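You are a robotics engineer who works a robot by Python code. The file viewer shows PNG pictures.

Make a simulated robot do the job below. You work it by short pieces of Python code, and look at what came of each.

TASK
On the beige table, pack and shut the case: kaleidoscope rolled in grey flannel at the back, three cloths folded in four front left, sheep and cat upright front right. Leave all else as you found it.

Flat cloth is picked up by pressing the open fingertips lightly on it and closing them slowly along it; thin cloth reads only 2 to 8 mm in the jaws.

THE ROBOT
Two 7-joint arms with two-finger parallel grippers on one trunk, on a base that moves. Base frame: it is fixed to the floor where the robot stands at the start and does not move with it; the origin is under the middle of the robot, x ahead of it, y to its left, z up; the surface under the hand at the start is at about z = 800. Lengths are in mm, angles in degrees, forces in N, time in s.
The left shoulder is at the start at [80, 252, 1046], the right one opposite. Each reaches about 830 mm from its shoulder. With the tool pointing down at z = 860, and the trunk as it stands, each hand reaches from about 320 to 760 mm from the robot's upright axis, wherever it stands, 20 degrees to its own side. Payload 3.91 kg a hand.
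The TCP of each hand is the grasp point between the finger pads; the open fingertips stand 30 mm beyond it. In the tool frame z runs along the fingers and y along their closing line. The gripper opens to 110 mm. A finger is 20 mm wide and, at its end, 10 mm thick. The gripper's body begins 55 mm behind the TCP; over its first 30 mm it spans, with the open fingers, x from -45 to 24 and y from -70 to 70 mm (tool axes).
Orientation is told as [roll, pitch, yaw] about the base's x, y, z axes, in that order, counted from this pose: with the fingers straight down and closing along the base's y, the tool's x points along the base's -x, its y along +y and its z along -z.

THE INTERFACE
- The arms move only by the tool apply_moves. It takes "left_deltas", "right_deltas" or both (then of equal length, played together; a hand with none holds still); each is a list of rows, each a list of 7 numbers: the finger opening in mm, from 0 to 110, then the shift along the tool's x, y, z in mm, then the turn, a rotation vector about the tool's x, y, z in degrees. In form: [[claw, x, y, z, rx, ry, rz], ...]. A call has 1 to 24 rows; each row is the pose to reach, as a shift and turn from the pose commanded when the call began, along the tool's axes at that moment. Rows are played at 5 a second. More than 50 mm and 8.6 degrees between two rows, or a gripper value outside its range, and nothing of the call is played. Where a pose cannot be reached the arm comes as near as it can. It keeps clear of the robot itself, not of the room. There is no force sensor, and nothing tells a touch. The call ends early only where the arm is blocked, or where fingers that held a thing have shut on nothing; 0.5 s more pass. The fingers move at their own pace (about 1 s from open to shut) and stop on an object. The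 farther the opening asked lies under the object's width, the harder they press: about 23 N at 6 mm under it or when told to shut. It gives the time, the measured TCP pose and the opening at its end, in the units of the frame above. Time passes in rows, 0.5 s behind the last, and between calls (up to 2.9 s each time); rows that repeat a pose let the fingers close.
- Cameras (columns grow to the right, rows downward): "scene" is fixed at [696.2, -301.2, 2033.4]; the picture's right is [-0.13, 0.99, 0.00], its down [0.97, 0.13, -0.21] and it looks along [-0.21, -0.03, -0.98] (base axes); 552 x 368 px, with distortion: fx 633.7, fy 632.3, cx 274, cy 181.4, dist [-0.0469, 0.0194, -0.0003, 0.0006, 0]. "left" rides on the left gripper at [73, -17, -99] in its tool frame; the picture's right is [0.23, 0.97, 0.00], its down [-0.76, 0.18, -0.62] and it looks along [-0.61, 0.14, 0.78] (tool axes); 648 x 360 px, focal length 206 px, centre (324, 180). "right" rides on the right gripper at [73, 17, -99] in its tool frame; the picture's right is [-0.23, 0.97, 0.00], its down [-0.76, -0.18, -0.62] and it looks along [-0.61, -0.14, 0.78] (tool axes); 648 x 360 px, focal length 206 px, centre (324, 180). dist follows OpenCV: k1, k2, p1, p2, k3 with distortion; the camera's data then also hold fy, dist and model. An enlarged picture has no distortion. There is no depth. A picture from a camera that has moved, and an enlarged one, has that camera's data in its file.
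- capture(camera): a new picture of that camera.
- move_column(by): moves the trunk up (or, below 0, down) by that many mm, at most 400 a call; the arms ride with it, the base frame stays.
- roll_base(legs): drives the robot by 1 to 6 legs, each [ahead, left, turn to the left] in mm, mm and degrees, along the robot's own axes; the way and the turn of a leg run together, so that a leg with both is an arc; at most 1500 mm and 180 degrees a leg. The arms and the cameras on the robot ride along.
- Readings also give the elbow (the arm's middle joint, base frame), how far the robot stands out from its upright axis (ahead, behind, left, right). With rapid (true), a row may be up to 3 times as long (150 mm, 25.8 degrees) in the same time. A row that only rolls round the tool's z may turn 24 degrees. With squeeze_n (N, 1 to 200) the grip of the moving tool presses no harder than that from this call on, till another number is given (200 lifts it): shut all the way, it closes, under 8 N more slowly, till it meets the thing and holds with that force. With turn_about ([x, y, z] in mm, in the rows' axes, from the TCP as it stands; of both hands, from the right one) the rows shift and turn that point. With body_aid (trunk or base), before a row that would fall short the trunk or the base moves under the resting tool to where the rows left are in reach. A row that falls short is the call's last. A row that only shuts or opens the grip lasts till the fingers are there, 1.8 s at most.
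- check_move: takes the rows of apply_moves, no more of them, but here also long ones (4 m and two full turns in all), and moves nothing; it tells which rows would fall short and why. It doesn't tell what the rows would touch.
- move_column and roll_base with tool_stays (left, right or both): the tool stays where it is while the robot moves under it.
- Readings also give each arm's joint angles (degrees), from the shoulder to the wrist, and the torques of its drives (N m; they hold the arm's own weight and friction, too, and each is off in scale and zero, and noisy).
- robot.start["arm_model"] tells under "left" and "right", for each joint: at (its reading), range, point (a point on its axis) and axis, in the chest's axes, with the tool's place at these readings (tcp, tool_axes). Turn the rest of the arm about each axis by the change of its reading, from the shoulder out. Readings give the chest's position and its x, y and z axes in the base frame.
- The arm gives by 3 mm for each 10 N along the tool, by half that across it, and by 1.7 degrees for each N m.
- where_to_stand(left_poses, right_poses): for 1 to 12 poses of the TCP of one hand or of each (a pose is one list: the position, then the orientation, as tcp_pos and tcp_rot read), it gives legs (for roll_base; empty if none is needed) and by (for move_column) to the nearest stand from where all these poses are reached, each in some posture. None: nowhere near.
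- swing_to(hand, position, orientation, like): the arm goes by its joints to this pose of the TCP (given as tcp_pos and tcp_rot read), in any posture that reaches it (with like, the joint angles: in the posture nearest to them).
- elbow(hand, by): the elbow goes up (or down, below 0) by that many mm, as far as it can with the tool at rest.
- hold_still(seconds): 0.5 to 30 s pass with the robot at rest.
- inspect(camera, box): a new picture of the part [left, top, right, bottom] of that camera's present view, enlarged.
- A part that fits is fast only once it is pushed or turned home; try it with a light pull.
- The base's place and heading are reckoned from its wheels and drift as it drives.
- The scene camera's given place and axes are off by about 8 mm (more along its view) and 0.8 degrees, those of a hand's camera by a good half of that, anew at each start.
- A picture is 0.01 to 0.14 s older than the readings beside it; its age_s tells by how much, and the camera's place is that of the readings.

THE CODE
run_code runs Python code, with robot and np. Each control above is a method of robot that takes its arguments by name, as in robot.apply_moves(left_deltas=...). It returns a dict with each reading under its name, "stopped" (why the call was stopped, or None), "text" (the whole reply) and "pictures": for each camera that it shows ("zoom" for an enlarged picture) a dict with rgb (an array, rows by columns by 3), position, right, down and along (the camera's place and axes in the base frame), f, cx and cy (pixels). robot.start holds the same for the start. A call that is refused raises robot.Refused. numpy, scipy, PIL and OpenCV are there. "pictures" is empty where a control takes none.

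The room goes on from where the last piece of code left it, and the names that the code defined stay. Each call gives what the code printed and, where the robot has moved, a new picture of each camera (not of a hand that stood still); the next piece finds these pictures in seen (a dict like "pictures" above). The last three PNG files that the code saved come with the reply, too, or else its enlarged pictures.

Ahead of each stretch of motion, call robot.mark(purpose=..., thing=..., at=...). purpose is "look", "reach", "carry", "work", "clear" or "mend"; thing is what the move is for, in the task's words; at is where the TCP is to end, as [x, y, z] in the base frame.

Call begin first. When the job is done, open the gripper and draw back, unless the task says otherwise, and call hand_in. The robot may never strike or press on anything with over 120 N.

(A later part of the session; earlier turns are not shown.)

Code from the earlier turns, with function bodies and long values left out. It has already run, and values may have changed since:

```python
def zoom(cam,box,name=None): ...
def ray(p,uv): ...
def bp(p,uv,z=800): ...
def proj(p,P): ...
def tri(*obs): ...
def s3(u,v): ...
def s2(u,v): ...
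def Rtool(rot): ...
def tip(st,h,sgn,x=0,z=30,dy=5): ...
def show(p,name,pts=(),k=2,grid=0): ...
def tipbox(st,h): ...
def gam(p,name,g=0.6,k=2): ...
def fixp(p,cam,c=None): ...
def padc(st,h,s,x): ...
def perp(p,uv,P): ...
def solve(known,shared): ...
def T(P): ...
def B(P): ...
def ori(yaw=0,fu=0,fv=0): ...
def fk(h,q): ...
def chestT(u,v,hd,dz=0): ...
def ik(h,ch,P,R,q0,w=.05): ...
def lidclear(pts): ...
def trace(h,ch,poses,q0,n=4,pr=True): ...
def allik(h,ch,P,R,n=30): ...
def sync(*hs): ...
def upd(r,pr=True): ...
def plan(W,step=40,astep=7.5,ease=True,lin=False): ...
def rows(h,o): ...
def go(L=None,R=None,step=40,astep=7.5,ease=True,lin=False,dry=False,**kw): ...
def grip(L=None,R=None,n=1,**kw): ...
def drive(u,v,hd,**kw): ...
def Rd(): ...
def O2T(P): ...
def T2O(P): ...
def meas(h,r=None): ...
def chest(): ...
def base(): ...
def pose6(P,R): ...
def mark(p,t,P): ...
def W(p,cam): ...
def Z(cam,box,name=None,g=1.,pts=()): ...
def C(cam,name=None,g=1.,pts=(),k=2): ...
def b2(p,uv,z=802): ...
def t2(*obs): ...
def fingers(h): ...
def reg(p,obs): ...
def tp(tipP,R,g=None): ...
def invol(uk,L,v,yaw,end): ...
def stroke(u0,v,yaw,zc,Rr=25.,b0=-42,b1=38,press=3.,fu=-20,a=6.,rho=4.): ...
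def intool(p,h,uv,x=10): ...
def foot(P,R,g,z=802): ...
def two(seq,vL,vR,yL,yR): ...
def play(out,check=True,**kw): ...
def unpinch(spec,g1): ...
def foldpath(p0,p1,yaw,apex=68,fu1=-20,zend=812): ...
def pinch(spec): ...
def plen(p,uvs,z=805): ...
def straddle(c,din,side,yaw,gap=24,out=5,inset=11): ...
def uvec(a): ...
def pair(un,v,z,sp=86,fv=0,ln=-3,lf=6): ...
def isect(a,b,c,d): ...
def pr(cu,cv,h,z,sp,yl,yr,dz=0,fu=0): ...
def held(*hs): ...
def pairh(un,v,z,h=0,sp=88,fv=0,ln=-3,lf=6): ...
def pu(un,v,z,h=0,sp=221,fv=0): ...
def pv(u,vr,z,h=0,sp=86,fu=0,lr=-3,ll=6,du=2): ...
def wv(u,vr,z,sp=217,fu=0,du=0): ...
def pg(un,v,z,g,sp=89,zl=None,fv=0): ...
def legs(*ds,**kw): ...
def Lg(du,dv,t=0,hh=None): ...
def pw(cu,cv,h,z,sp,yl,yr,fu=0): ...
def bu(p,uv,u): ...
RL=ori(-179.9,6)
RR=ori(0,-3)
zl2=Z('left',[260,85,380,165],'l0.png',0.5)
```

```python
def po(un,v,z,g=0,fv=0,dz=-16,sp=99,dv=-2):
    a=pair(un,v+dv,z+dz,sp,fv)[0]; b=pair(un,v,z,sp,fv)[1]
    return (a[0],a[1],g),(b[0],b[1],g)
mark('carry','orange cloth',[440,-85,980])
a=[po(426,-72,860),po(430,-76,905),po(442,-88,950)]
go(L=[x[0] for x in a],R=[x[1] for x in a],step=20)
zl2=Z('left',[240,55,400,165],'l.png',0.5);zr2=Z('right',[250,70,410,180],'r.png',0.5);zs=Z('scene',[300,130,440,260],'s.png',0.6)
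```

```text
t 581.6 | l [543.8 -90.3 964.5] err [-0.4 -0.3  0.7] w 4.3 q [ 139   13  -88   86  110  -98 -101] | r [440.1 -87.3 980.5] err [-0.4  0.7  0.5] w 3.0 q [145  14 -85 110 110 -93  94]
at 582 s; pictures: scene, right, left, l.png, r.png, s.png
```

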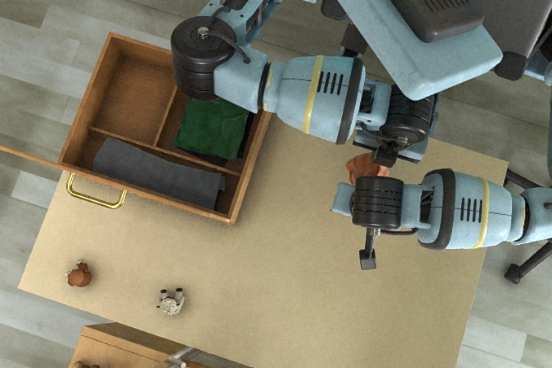

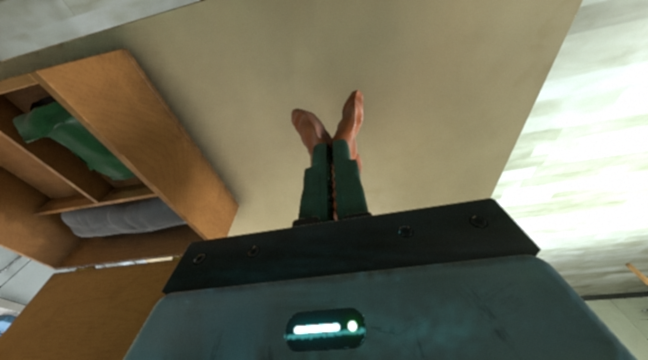

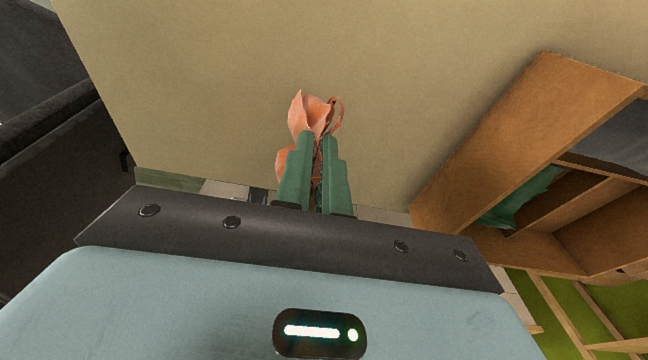

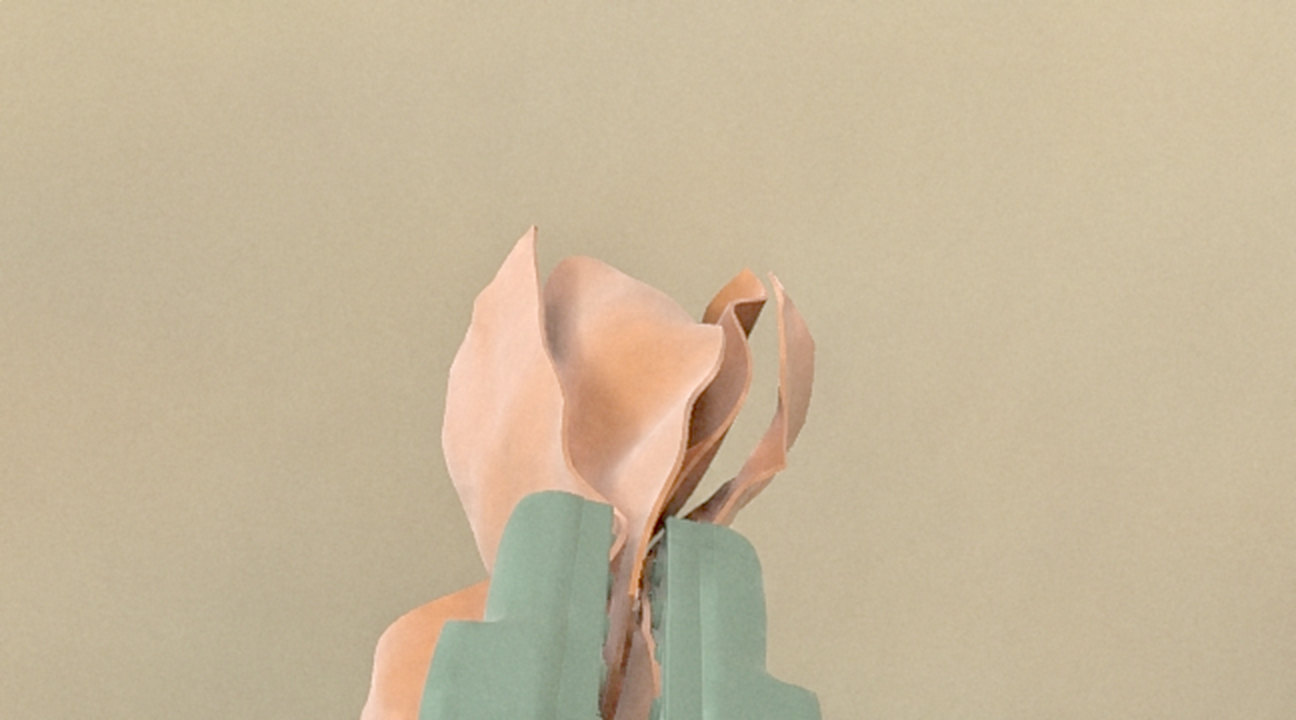

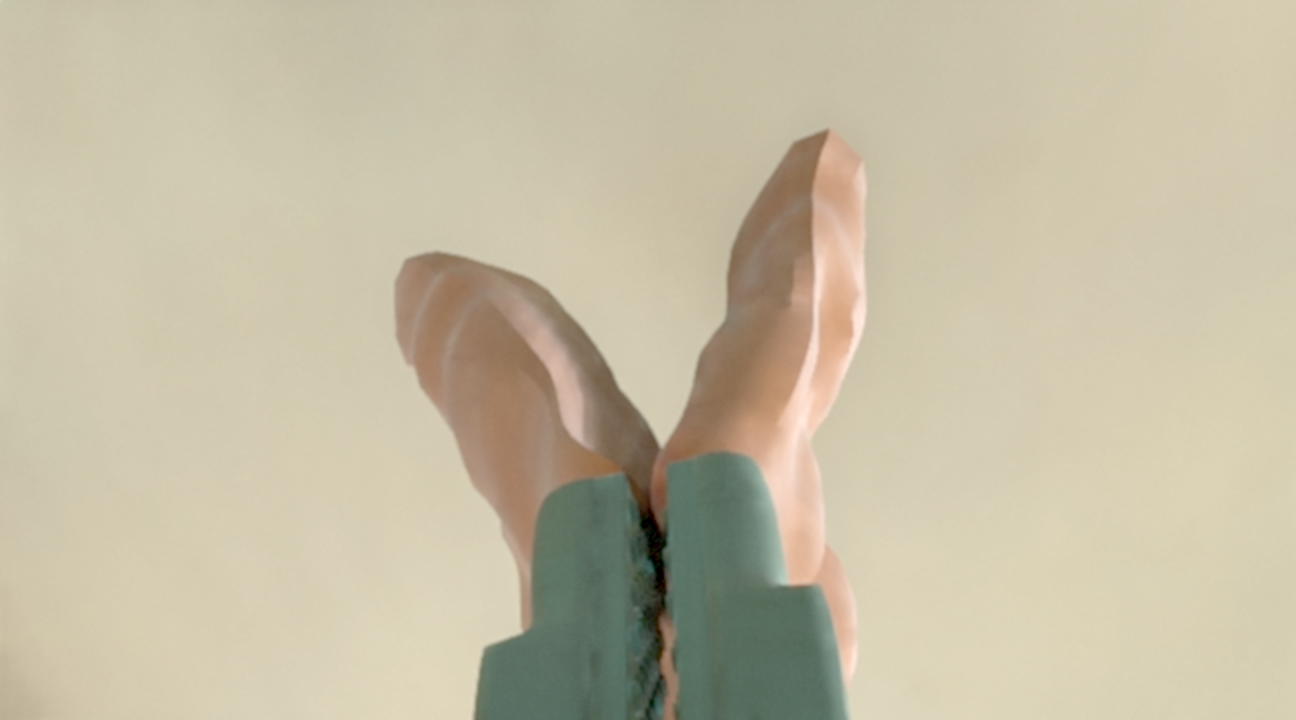

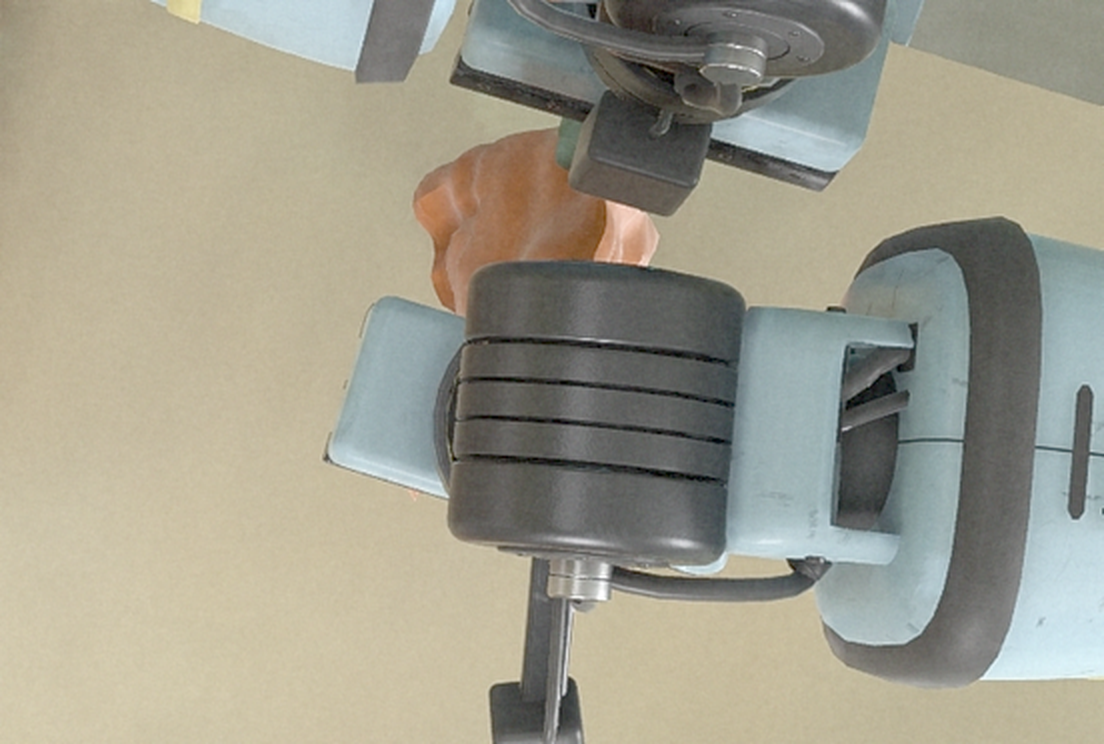

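```python
zl3=Z('left',[283,82,353,142],'l.png',0.45); Z('right',[305,85,385,165],'r.png',0.5)
for p in [(535,227),(580,257),(722,328),(748,270),(773,273)]: print(p,[np.round(b2(zl2,p,z),1) for z in (850,870,890)])
```

```text
(535, 227) [array([543. , -71.6, 850. ]), array([551. , -72.6, 870. ]), array([559. , -73.6, 890. ])]
(580, 257) [array([540.2, -78.9, 850. ]), array([548.5, -79.2, 870. ]), array([556.7, -79.5, 890. ])]
(722, 328) [array([ 534.6, -102.6,  850. ]), array([ 543.4, -100.6,  870. ]), array([552.2, -98.6, 890. ])]
(748, 270) [array([ 544.3, -104.2,  850. ]), array([ 552.2, -102.1,  870. ]), array([560.1, -99.9, 890. ])]
(773, 273) [array([ 544.8, -108.1,  850. ]), array([ 552.6, -105.5,  870. ]), array([ 560.5, -103. ,  890. ])]
at 582 s; pictures: l.png, r.png
```

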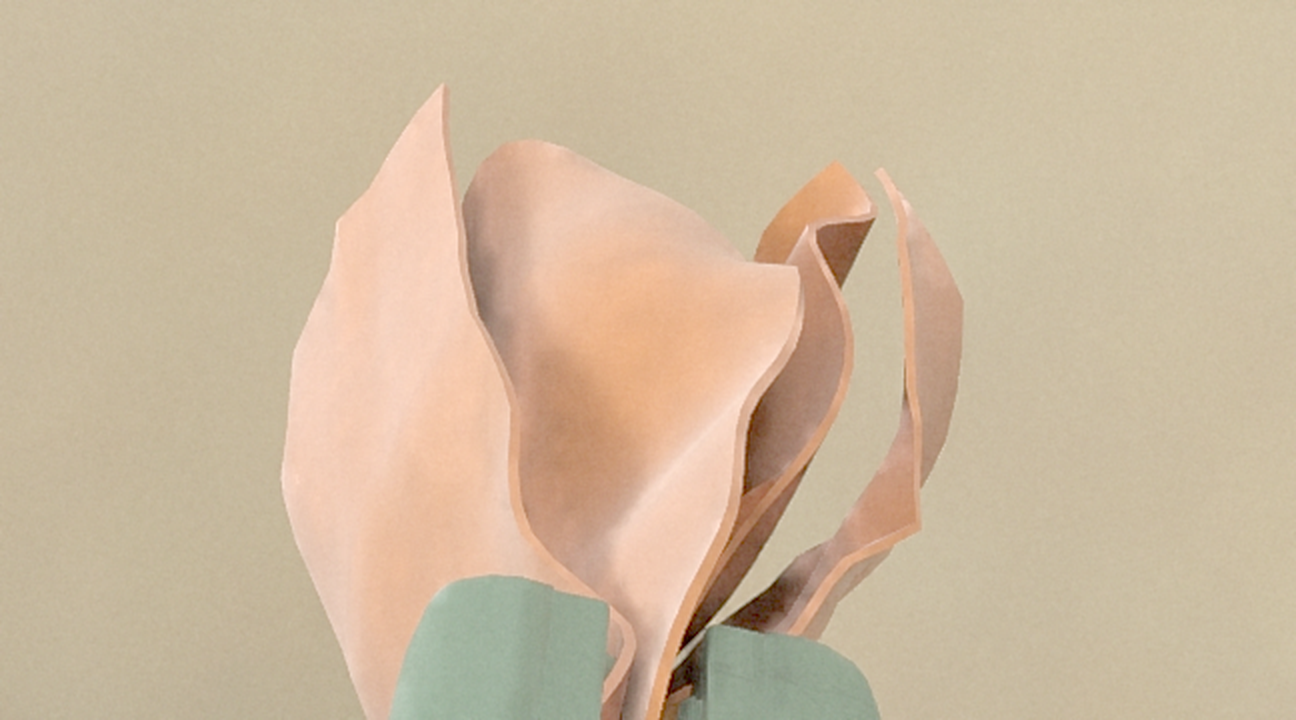

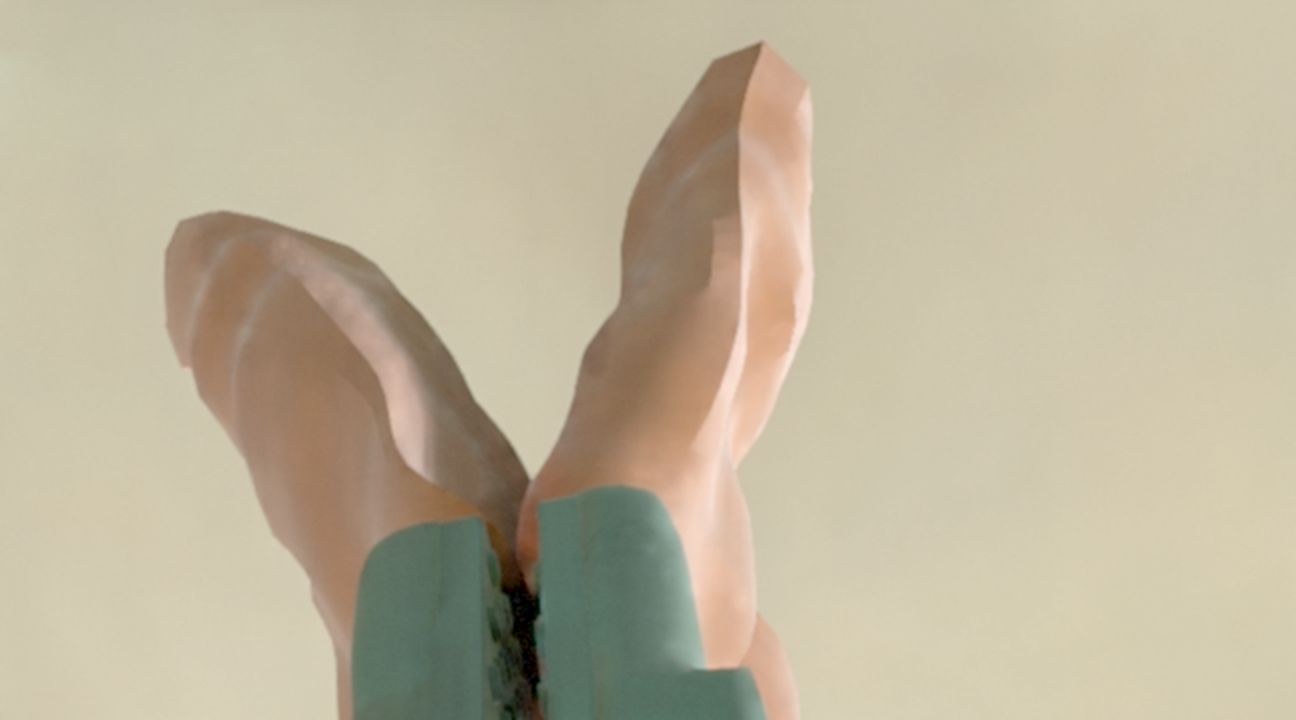

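```python
mark('mend','orange cloth',[452,-100,1000])
seq=[po(444,-112,956),po(446,-70,950),po(448,-116,964),po(450,-72,956),po(452,-118,970),po(452,-100,970),po(452,-100,970),po(452,-100,970)]
play({'left':[x[0] for x in seq],'right':[x[1] for x in seq]})
zl3=Z('left',[270,72,370,152],'l.png',0.45); Z('right',[295,80,395,170],'r.png',0.5)
```

```text
t 584.0 | l [ 553.7 -102.1  983.5] err [-0.4 -0.1 -0.3] w 4.3 q [ 142   10  -88   81  112  -99 -104] | r [ 450.  -100.1  999.6] err [-0.5 -0.1 -0.4] w 3.0 q [147  15 -84 108 111 -94  91]
at 585 s; pictures: scene, right, left, l.png, r.png
```

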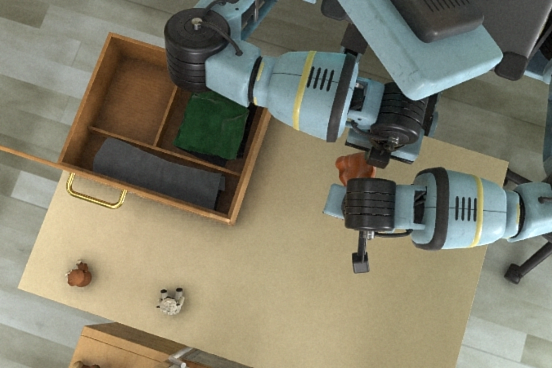

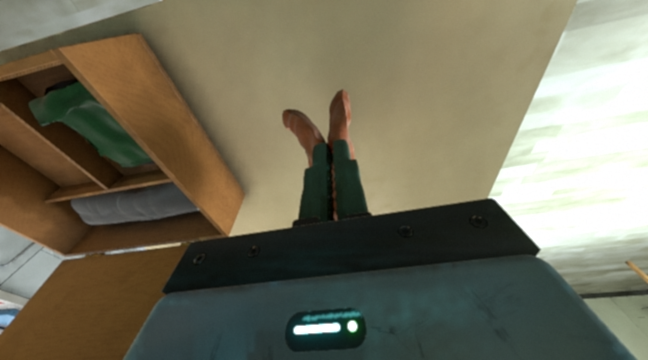

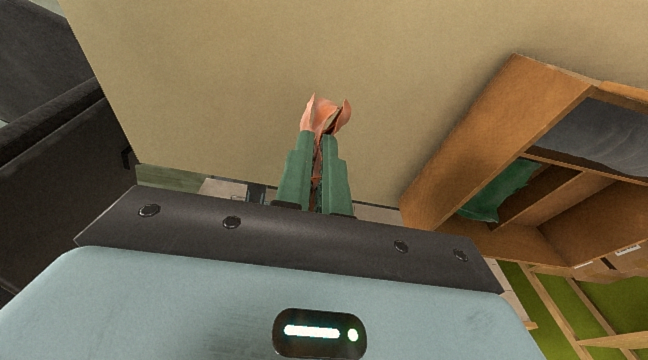

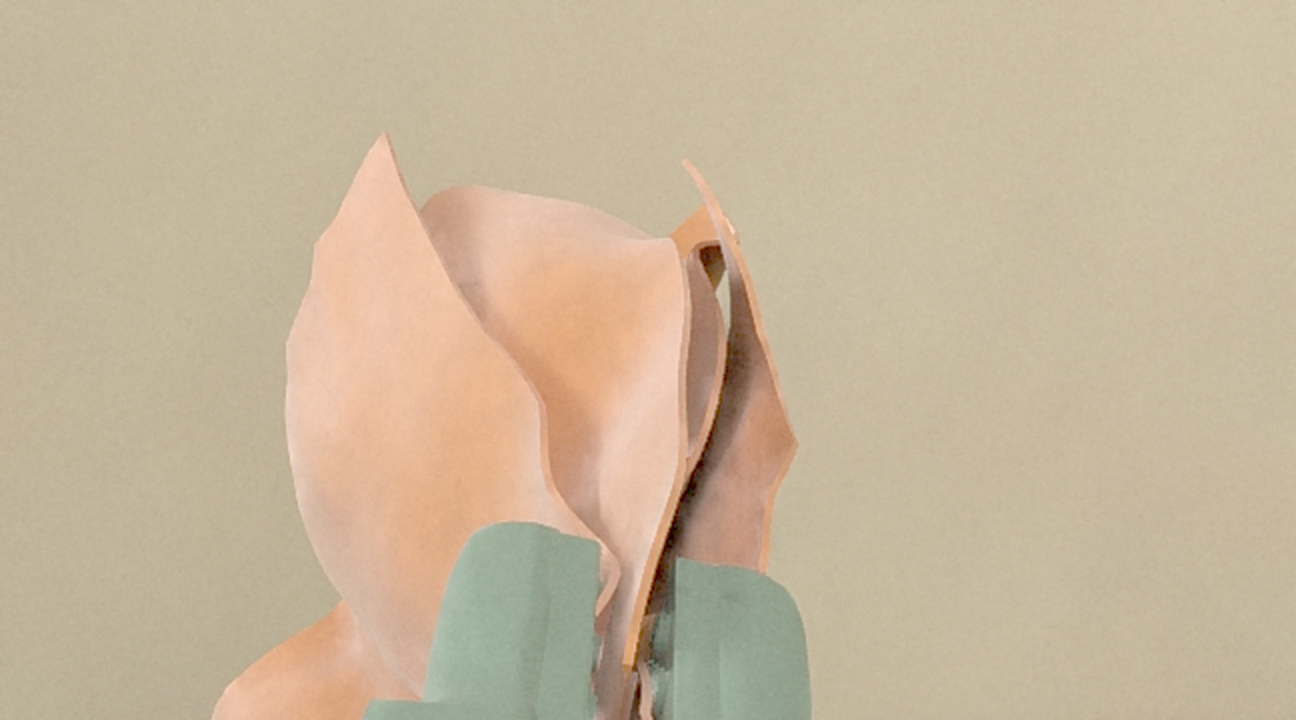

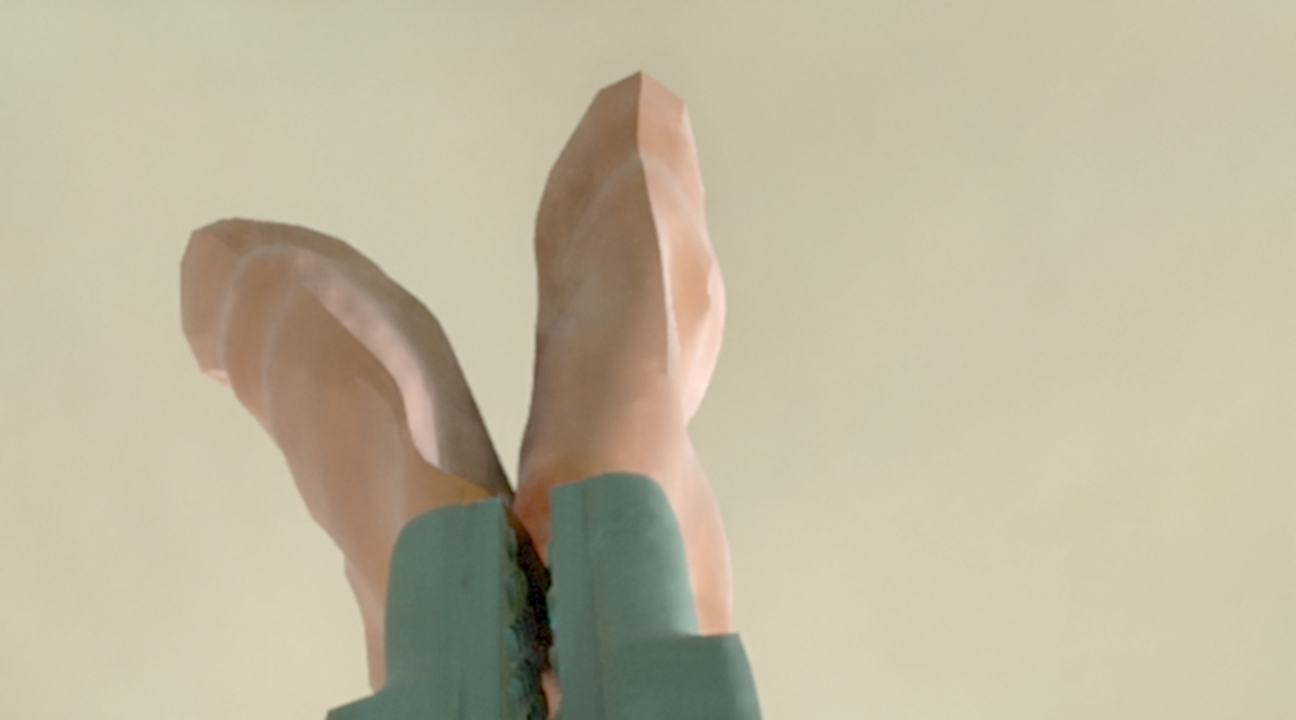

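```python
mark('mend','orange cloth',[450,-100,905])
a=[po(452,-100,925),po(450,-100,876)]
go(L=[x[0] for x in a],R=[x[1] for x in a],step=18)
zl3=Z('left',[255,70,385,165],'l.png',0.5); Z('right',[260,75,410,180],'r.png',0.5)
```

```text
t 586.6 | l [ 551.1 -101.8  890.2] err [-1.1  0.2  0.4] w 4.3 q [ 134   11  -93   87  105  -91 -102] | r [ 447.7 -100.   905.7] err [-0.7  0.  -0.3] w 3.0 q [139  16 -92 115 101 -86  95]
at 587 s; pictures: scene, right, left, l.png, r.png
```

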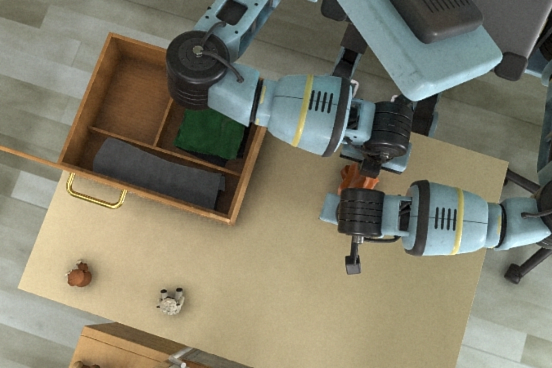

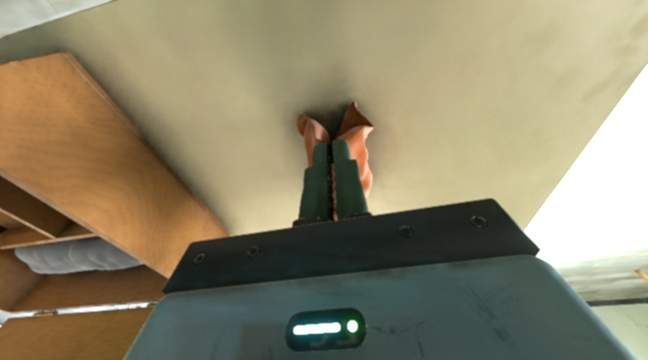

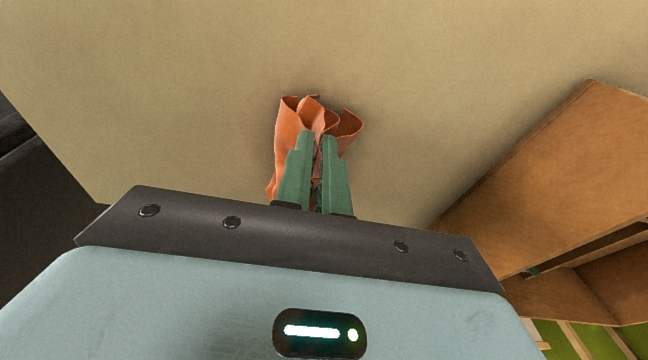

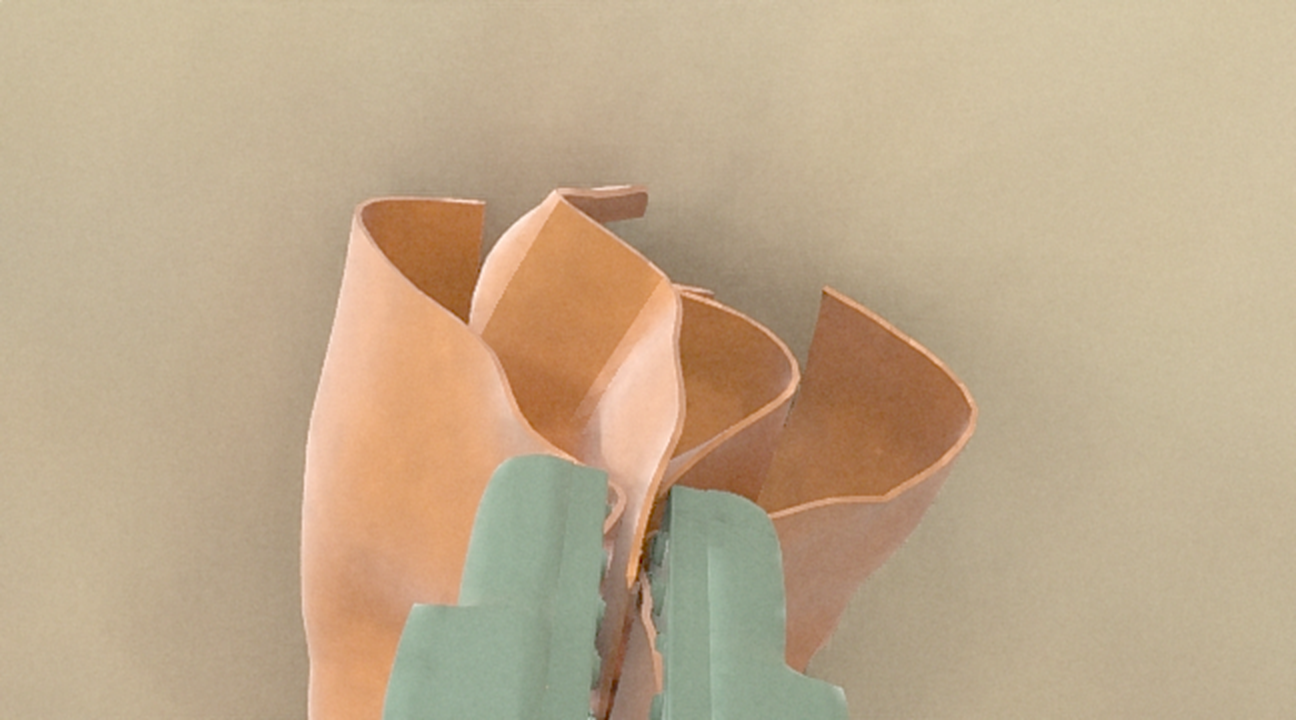

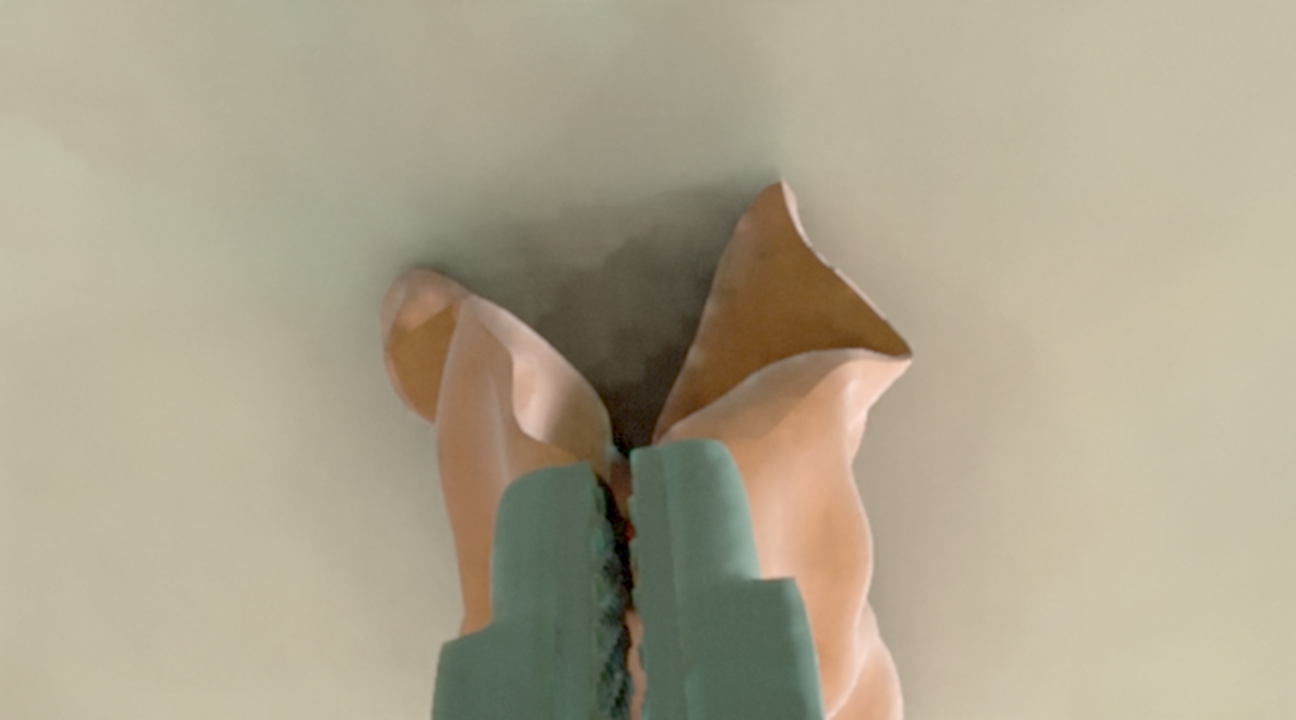

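```python
mark('carry','orange cloth',[484,-125,1060])
a=[po(452,-102,930),po(466,-112,985),po(486,-125,1032)]
go(L=[x[0] for x in a],R=[x[1] for x in a],step=22)
zl3=Z('left',[265,60,375,150],'l.png',0.5); zr3=Z('right',[270,70,400,170],'r.png',0.5)
```

```text
t 588.8 | l [ 587.6 -126.8 1046.1] err [-0.6  0.2  0.3] w 4.3 q [ 146    0  -86   59  112 -107 -113] | r [ 483.8 -124.5 1062. ] err [-0.6  0.5  0. ] w 3.0 q [ 151   17  -81   98  115 -102   82]
at 589 s; pictures: scene, right, left, l.png, r.png
```

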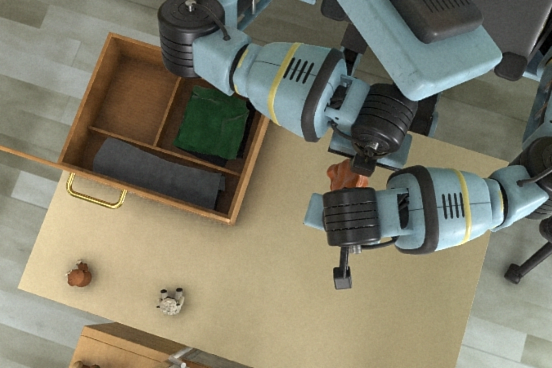

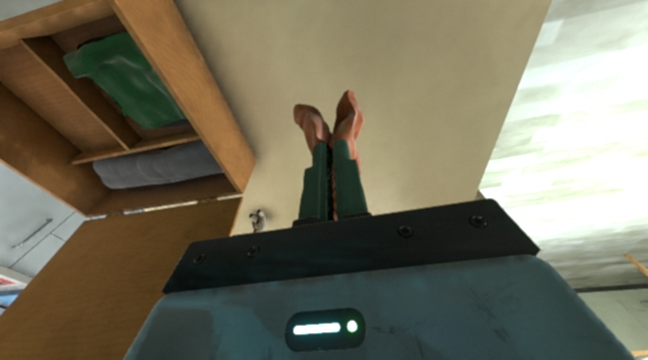

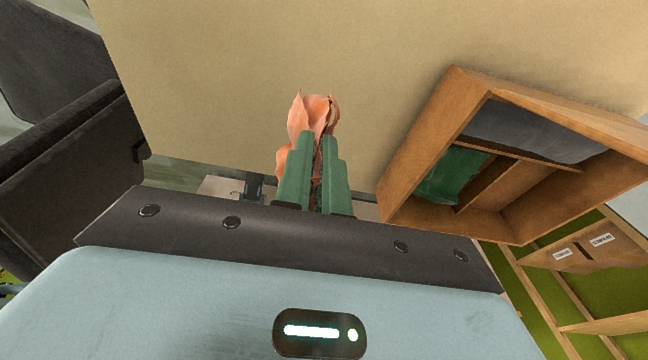

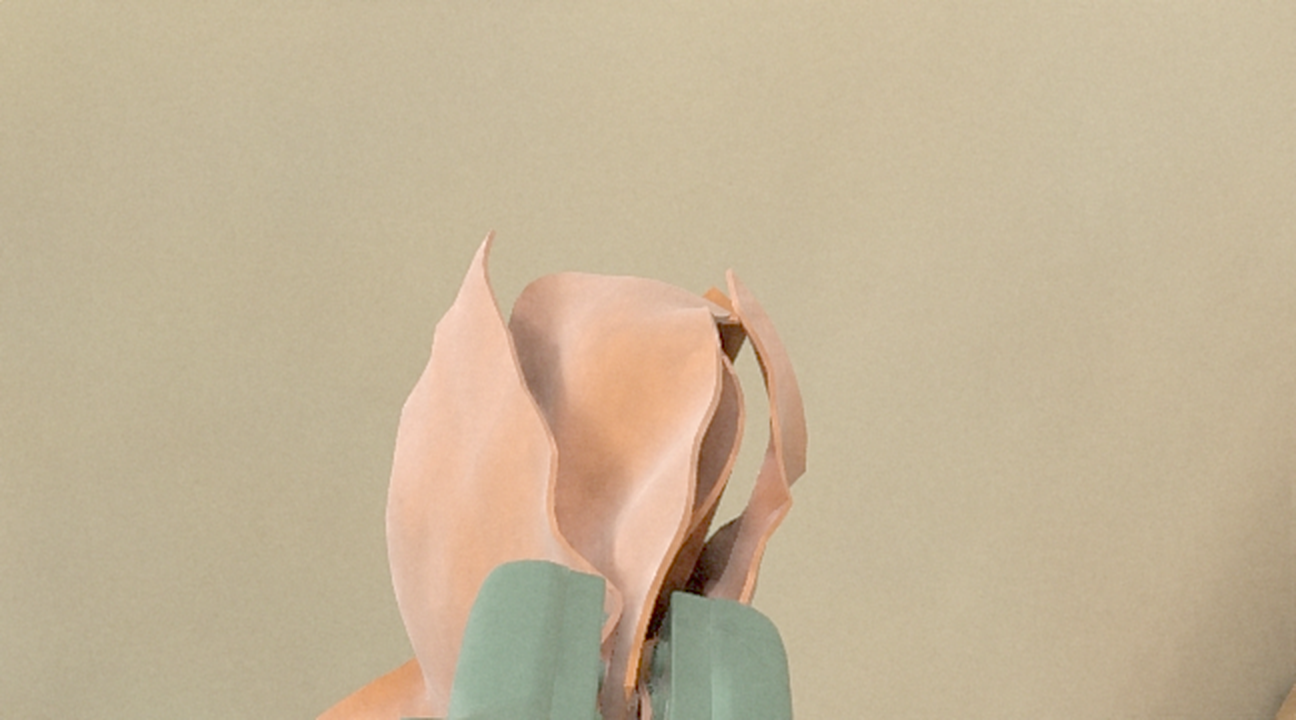

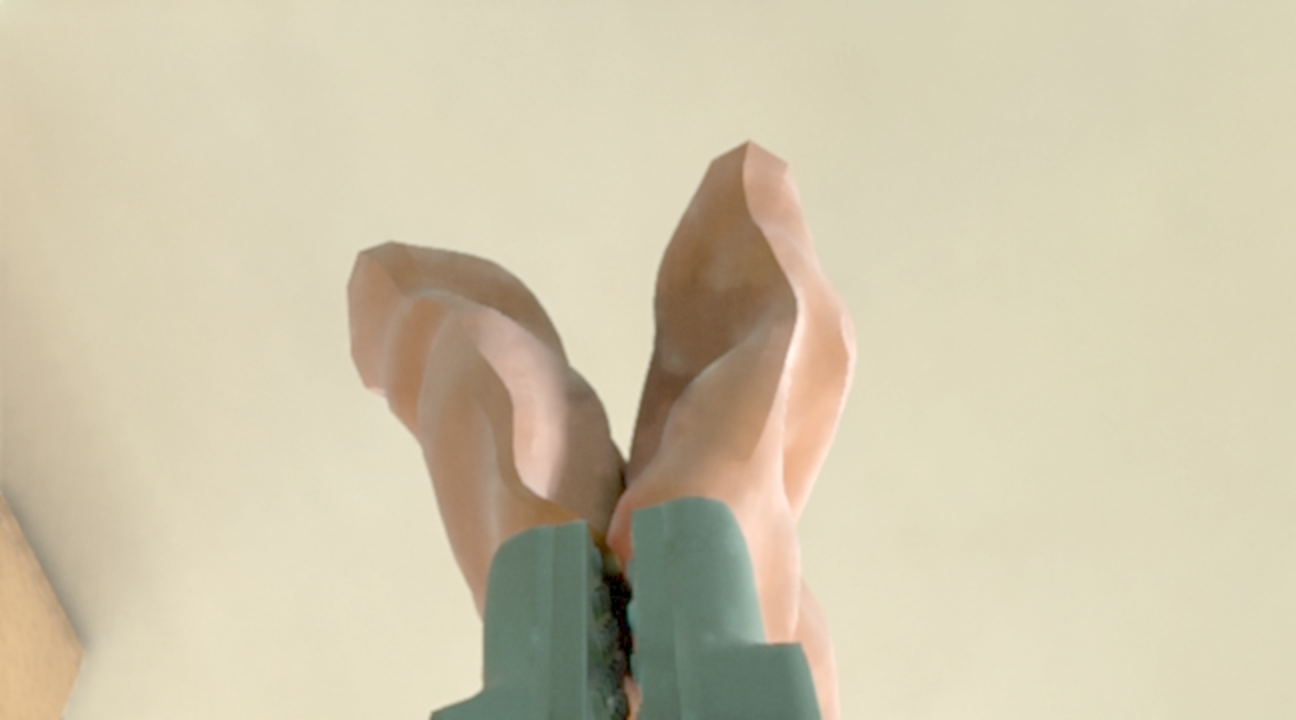

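```python
mark('carry','orange cloth',[392,-420,1060])
legs((-82,-105),(-12,-205))
pts=[(349,-301,901),(351,-633,900),(524,-488,847),(620,-303,899),(361,-488,847)]
pl=C('left','l.png',0.7,pts=pts);pr_=C('right','r.png',0.7,pts=pts)
```

```text
t 592.7 stopped None
  left [ 495.3 -436.3 1045.9] err [0. 0. 0.] w 4.3 q [ 146.    0.  -86.   59.  112. -107. -113.] elb [ 365. -180. 1150.]
  right [ 391.9 -434.2 1061.5] err [0. 0. 0.] w 3.0 q [ 151.   17.  -81.   98.  115. -102.   82.] elb [ 316. -725. 1174.]
base [ -39.8 -377.6   -3.2]
at 593 s; pictures: scene, right, left, l.png, r.png
```

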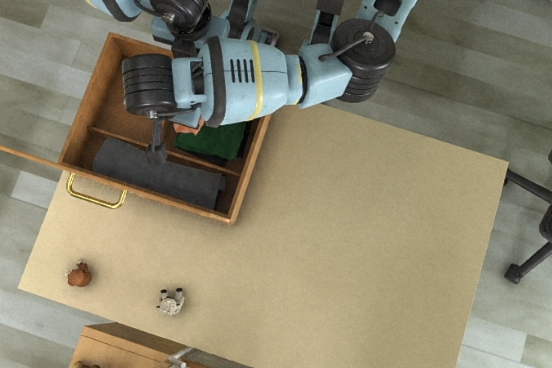

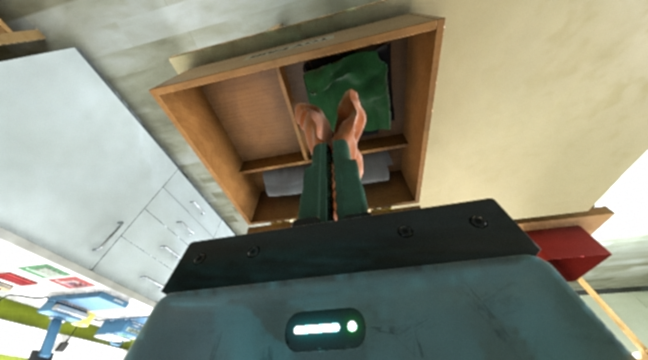

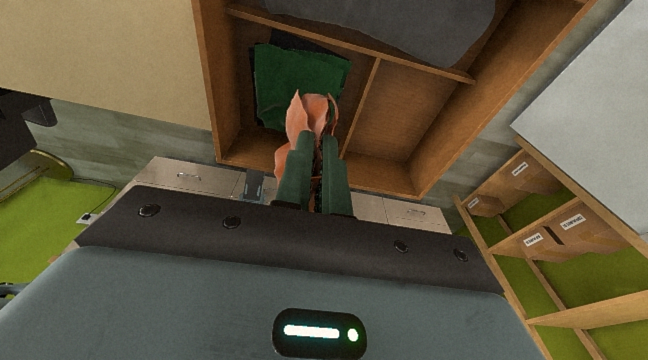

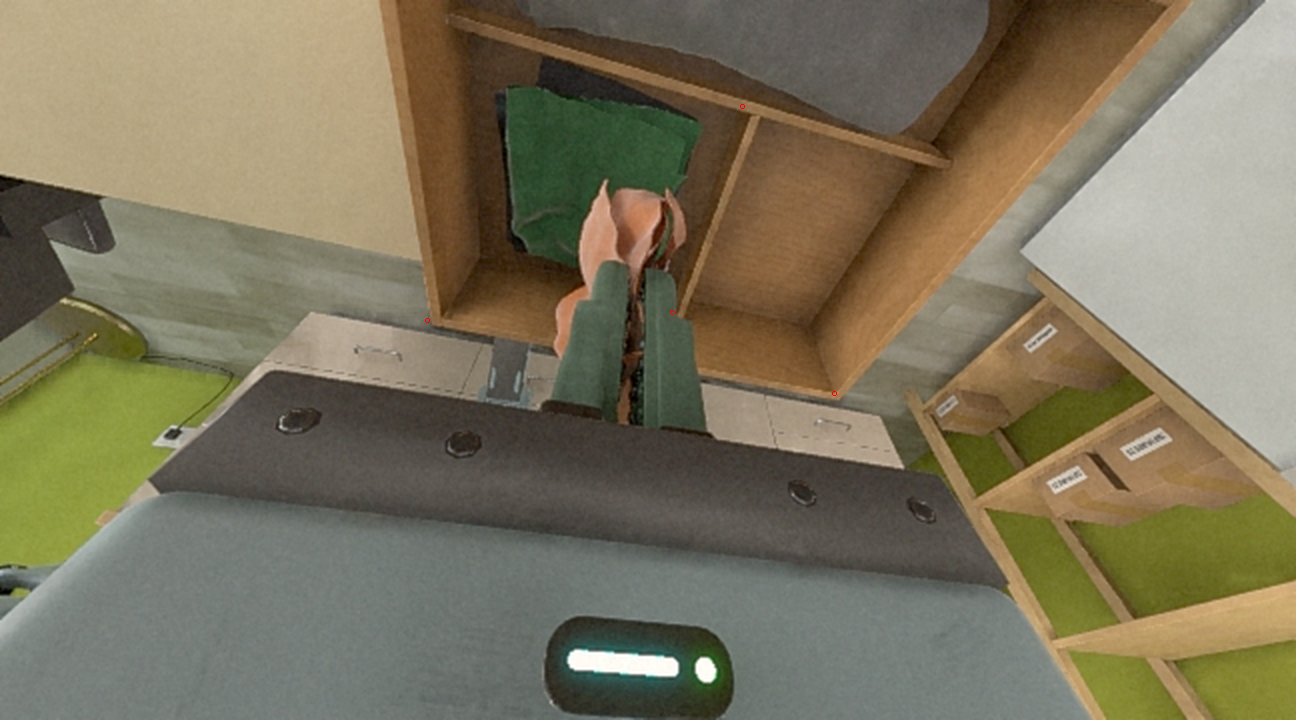

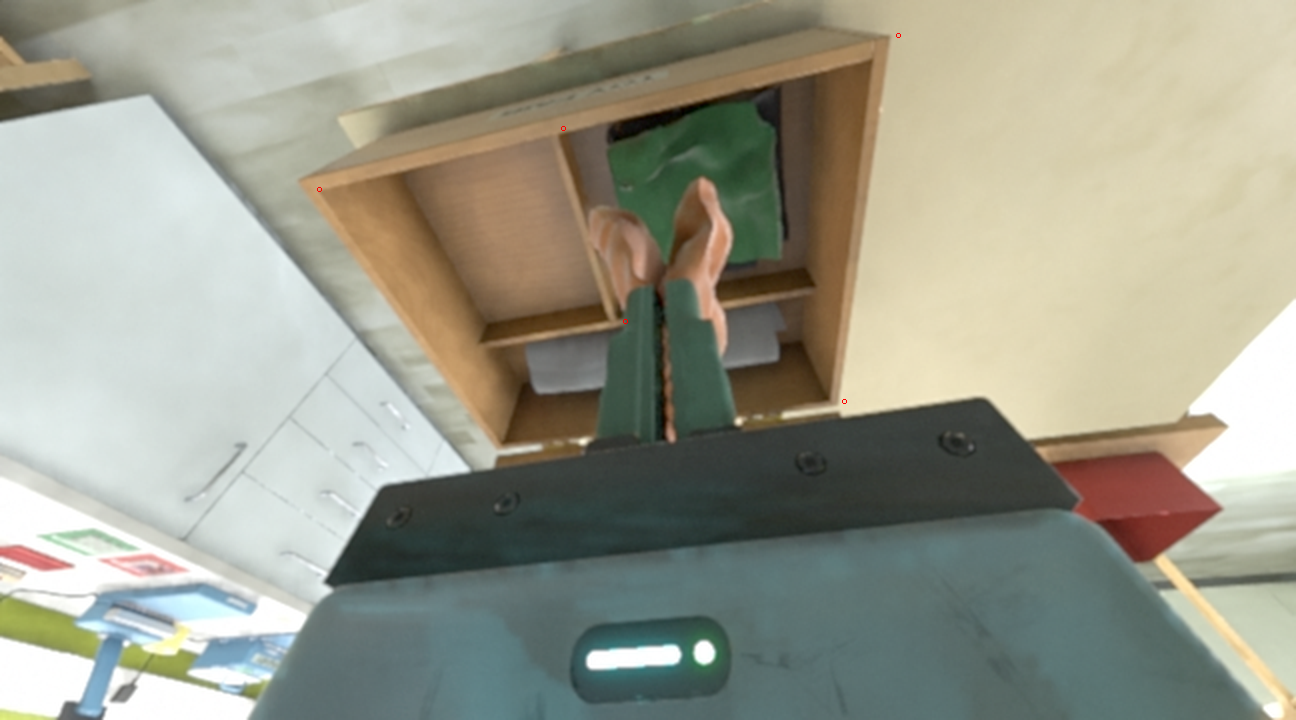

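```python
print(t2((pl,(431,324)),(pr_,(889,37))),t2((pl,(754,111)),(pr_,(614,322))),t2((pl,(836,398)),(pr_,(299,181))))
mark('carry','orange cloth',[392,-372,866])
a=[po(392,-490,995),po(392,-530,960),po(392,-529,936),po(392,-500,914,dz=-14,dv=-6),po(392,-457,882,dz=-10,dv=-12),po(392,-412,853,dz=-5,dv=-15,fv=-1),po(392,-372,837,dz=-3,dv=-16,fv=-2)]
go(L=[x[0] for x in a],R=[x[1] for x in a],step=22)
zl2=Z('left',[230,50,520,230],'l.png',0.5);zr2=Z('right',[130,100,420,260],'r.png',0.5);zs=Z('scene',[130,60,290,200],'s.png',0.6)
```

```text
(array([ 348.5, -305.5,  903.6]), [1.1, 1.1]) (array([ 522.9, -497.3,  845.8]), [1.3, 1.3]) (array([ 343.9, -640.1,  898.9]), [1.6, 1.6])
left hand would fall short: row 4, 5, 6, 7, 8 (row 4: the arm would meet the robot's body; short by 7.0 mm and 0.0 degrees; another posture of the arm reaches the last pose; with body_aid the robot looks for a place from which the rows are in reach)
Traceback (most recent call last):
  File "code242", line 4, in <module>
    go(L=[x[0] for x in a],R=[x[1] for x in a],step=22)
    ~~^^^^^^^^^^^^^^^^^^^^^^^^^^^^^^^^^^^^^^^^^^^^^^^^^
  File "code16", line 70, in go
    return play(out,**kw)
  File "code62", line 9, in play
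    if 'every row is in reach' not in t: print(t); raise RuntimeError('not in reach')
                                                   ^^^^^^^^^^^^^^^^^^^^^^^^^^^^^^^^^^
RuntimeError: not in reach
at 594 s; pictures: scene
```

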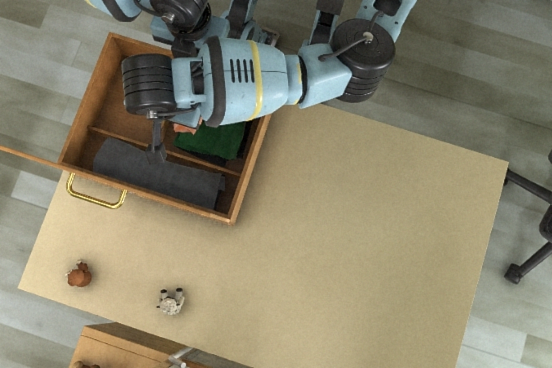

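```python
a=[po(392,-490,995,fv=4),po(392,-528,960,fv=8),po(392,-527,936,fv=8),po(392,-500,914,dz=-14,dv=-6,fv=7),po(392,-457,882,dz=-10,dv=-12,fv=5),po(392,-412,853,dz=-5,dv=-15,fv=2),po(392,-372,837,dz=-3,dv=-16,fv=0)]
go(L=[x[0] for x in a],R=[x[1] for x in a],step=22)
zl2=Z('left',[230,50,520,230],'l.png',0.5);zr2=Z('right',[130,100,420,260],'r.png',0.5);zs=Z('scene',[130,60,290,200],'s.png',0.6)
```

```text
t 598.3 | l [ 493.9 -387.6  863.6] err [-0.2  0.4 -0.2] w 4.3 q [ 131   13  -95   82  103  -89 -108] | r [ 390.6 -370.7  867. ] err [0.2 1.3 0. ] w 3.0 q [133   9 -94 104  95 -86  92]
at 598 s; pictures: scene, right, left, l.png, r.png, s.png
```

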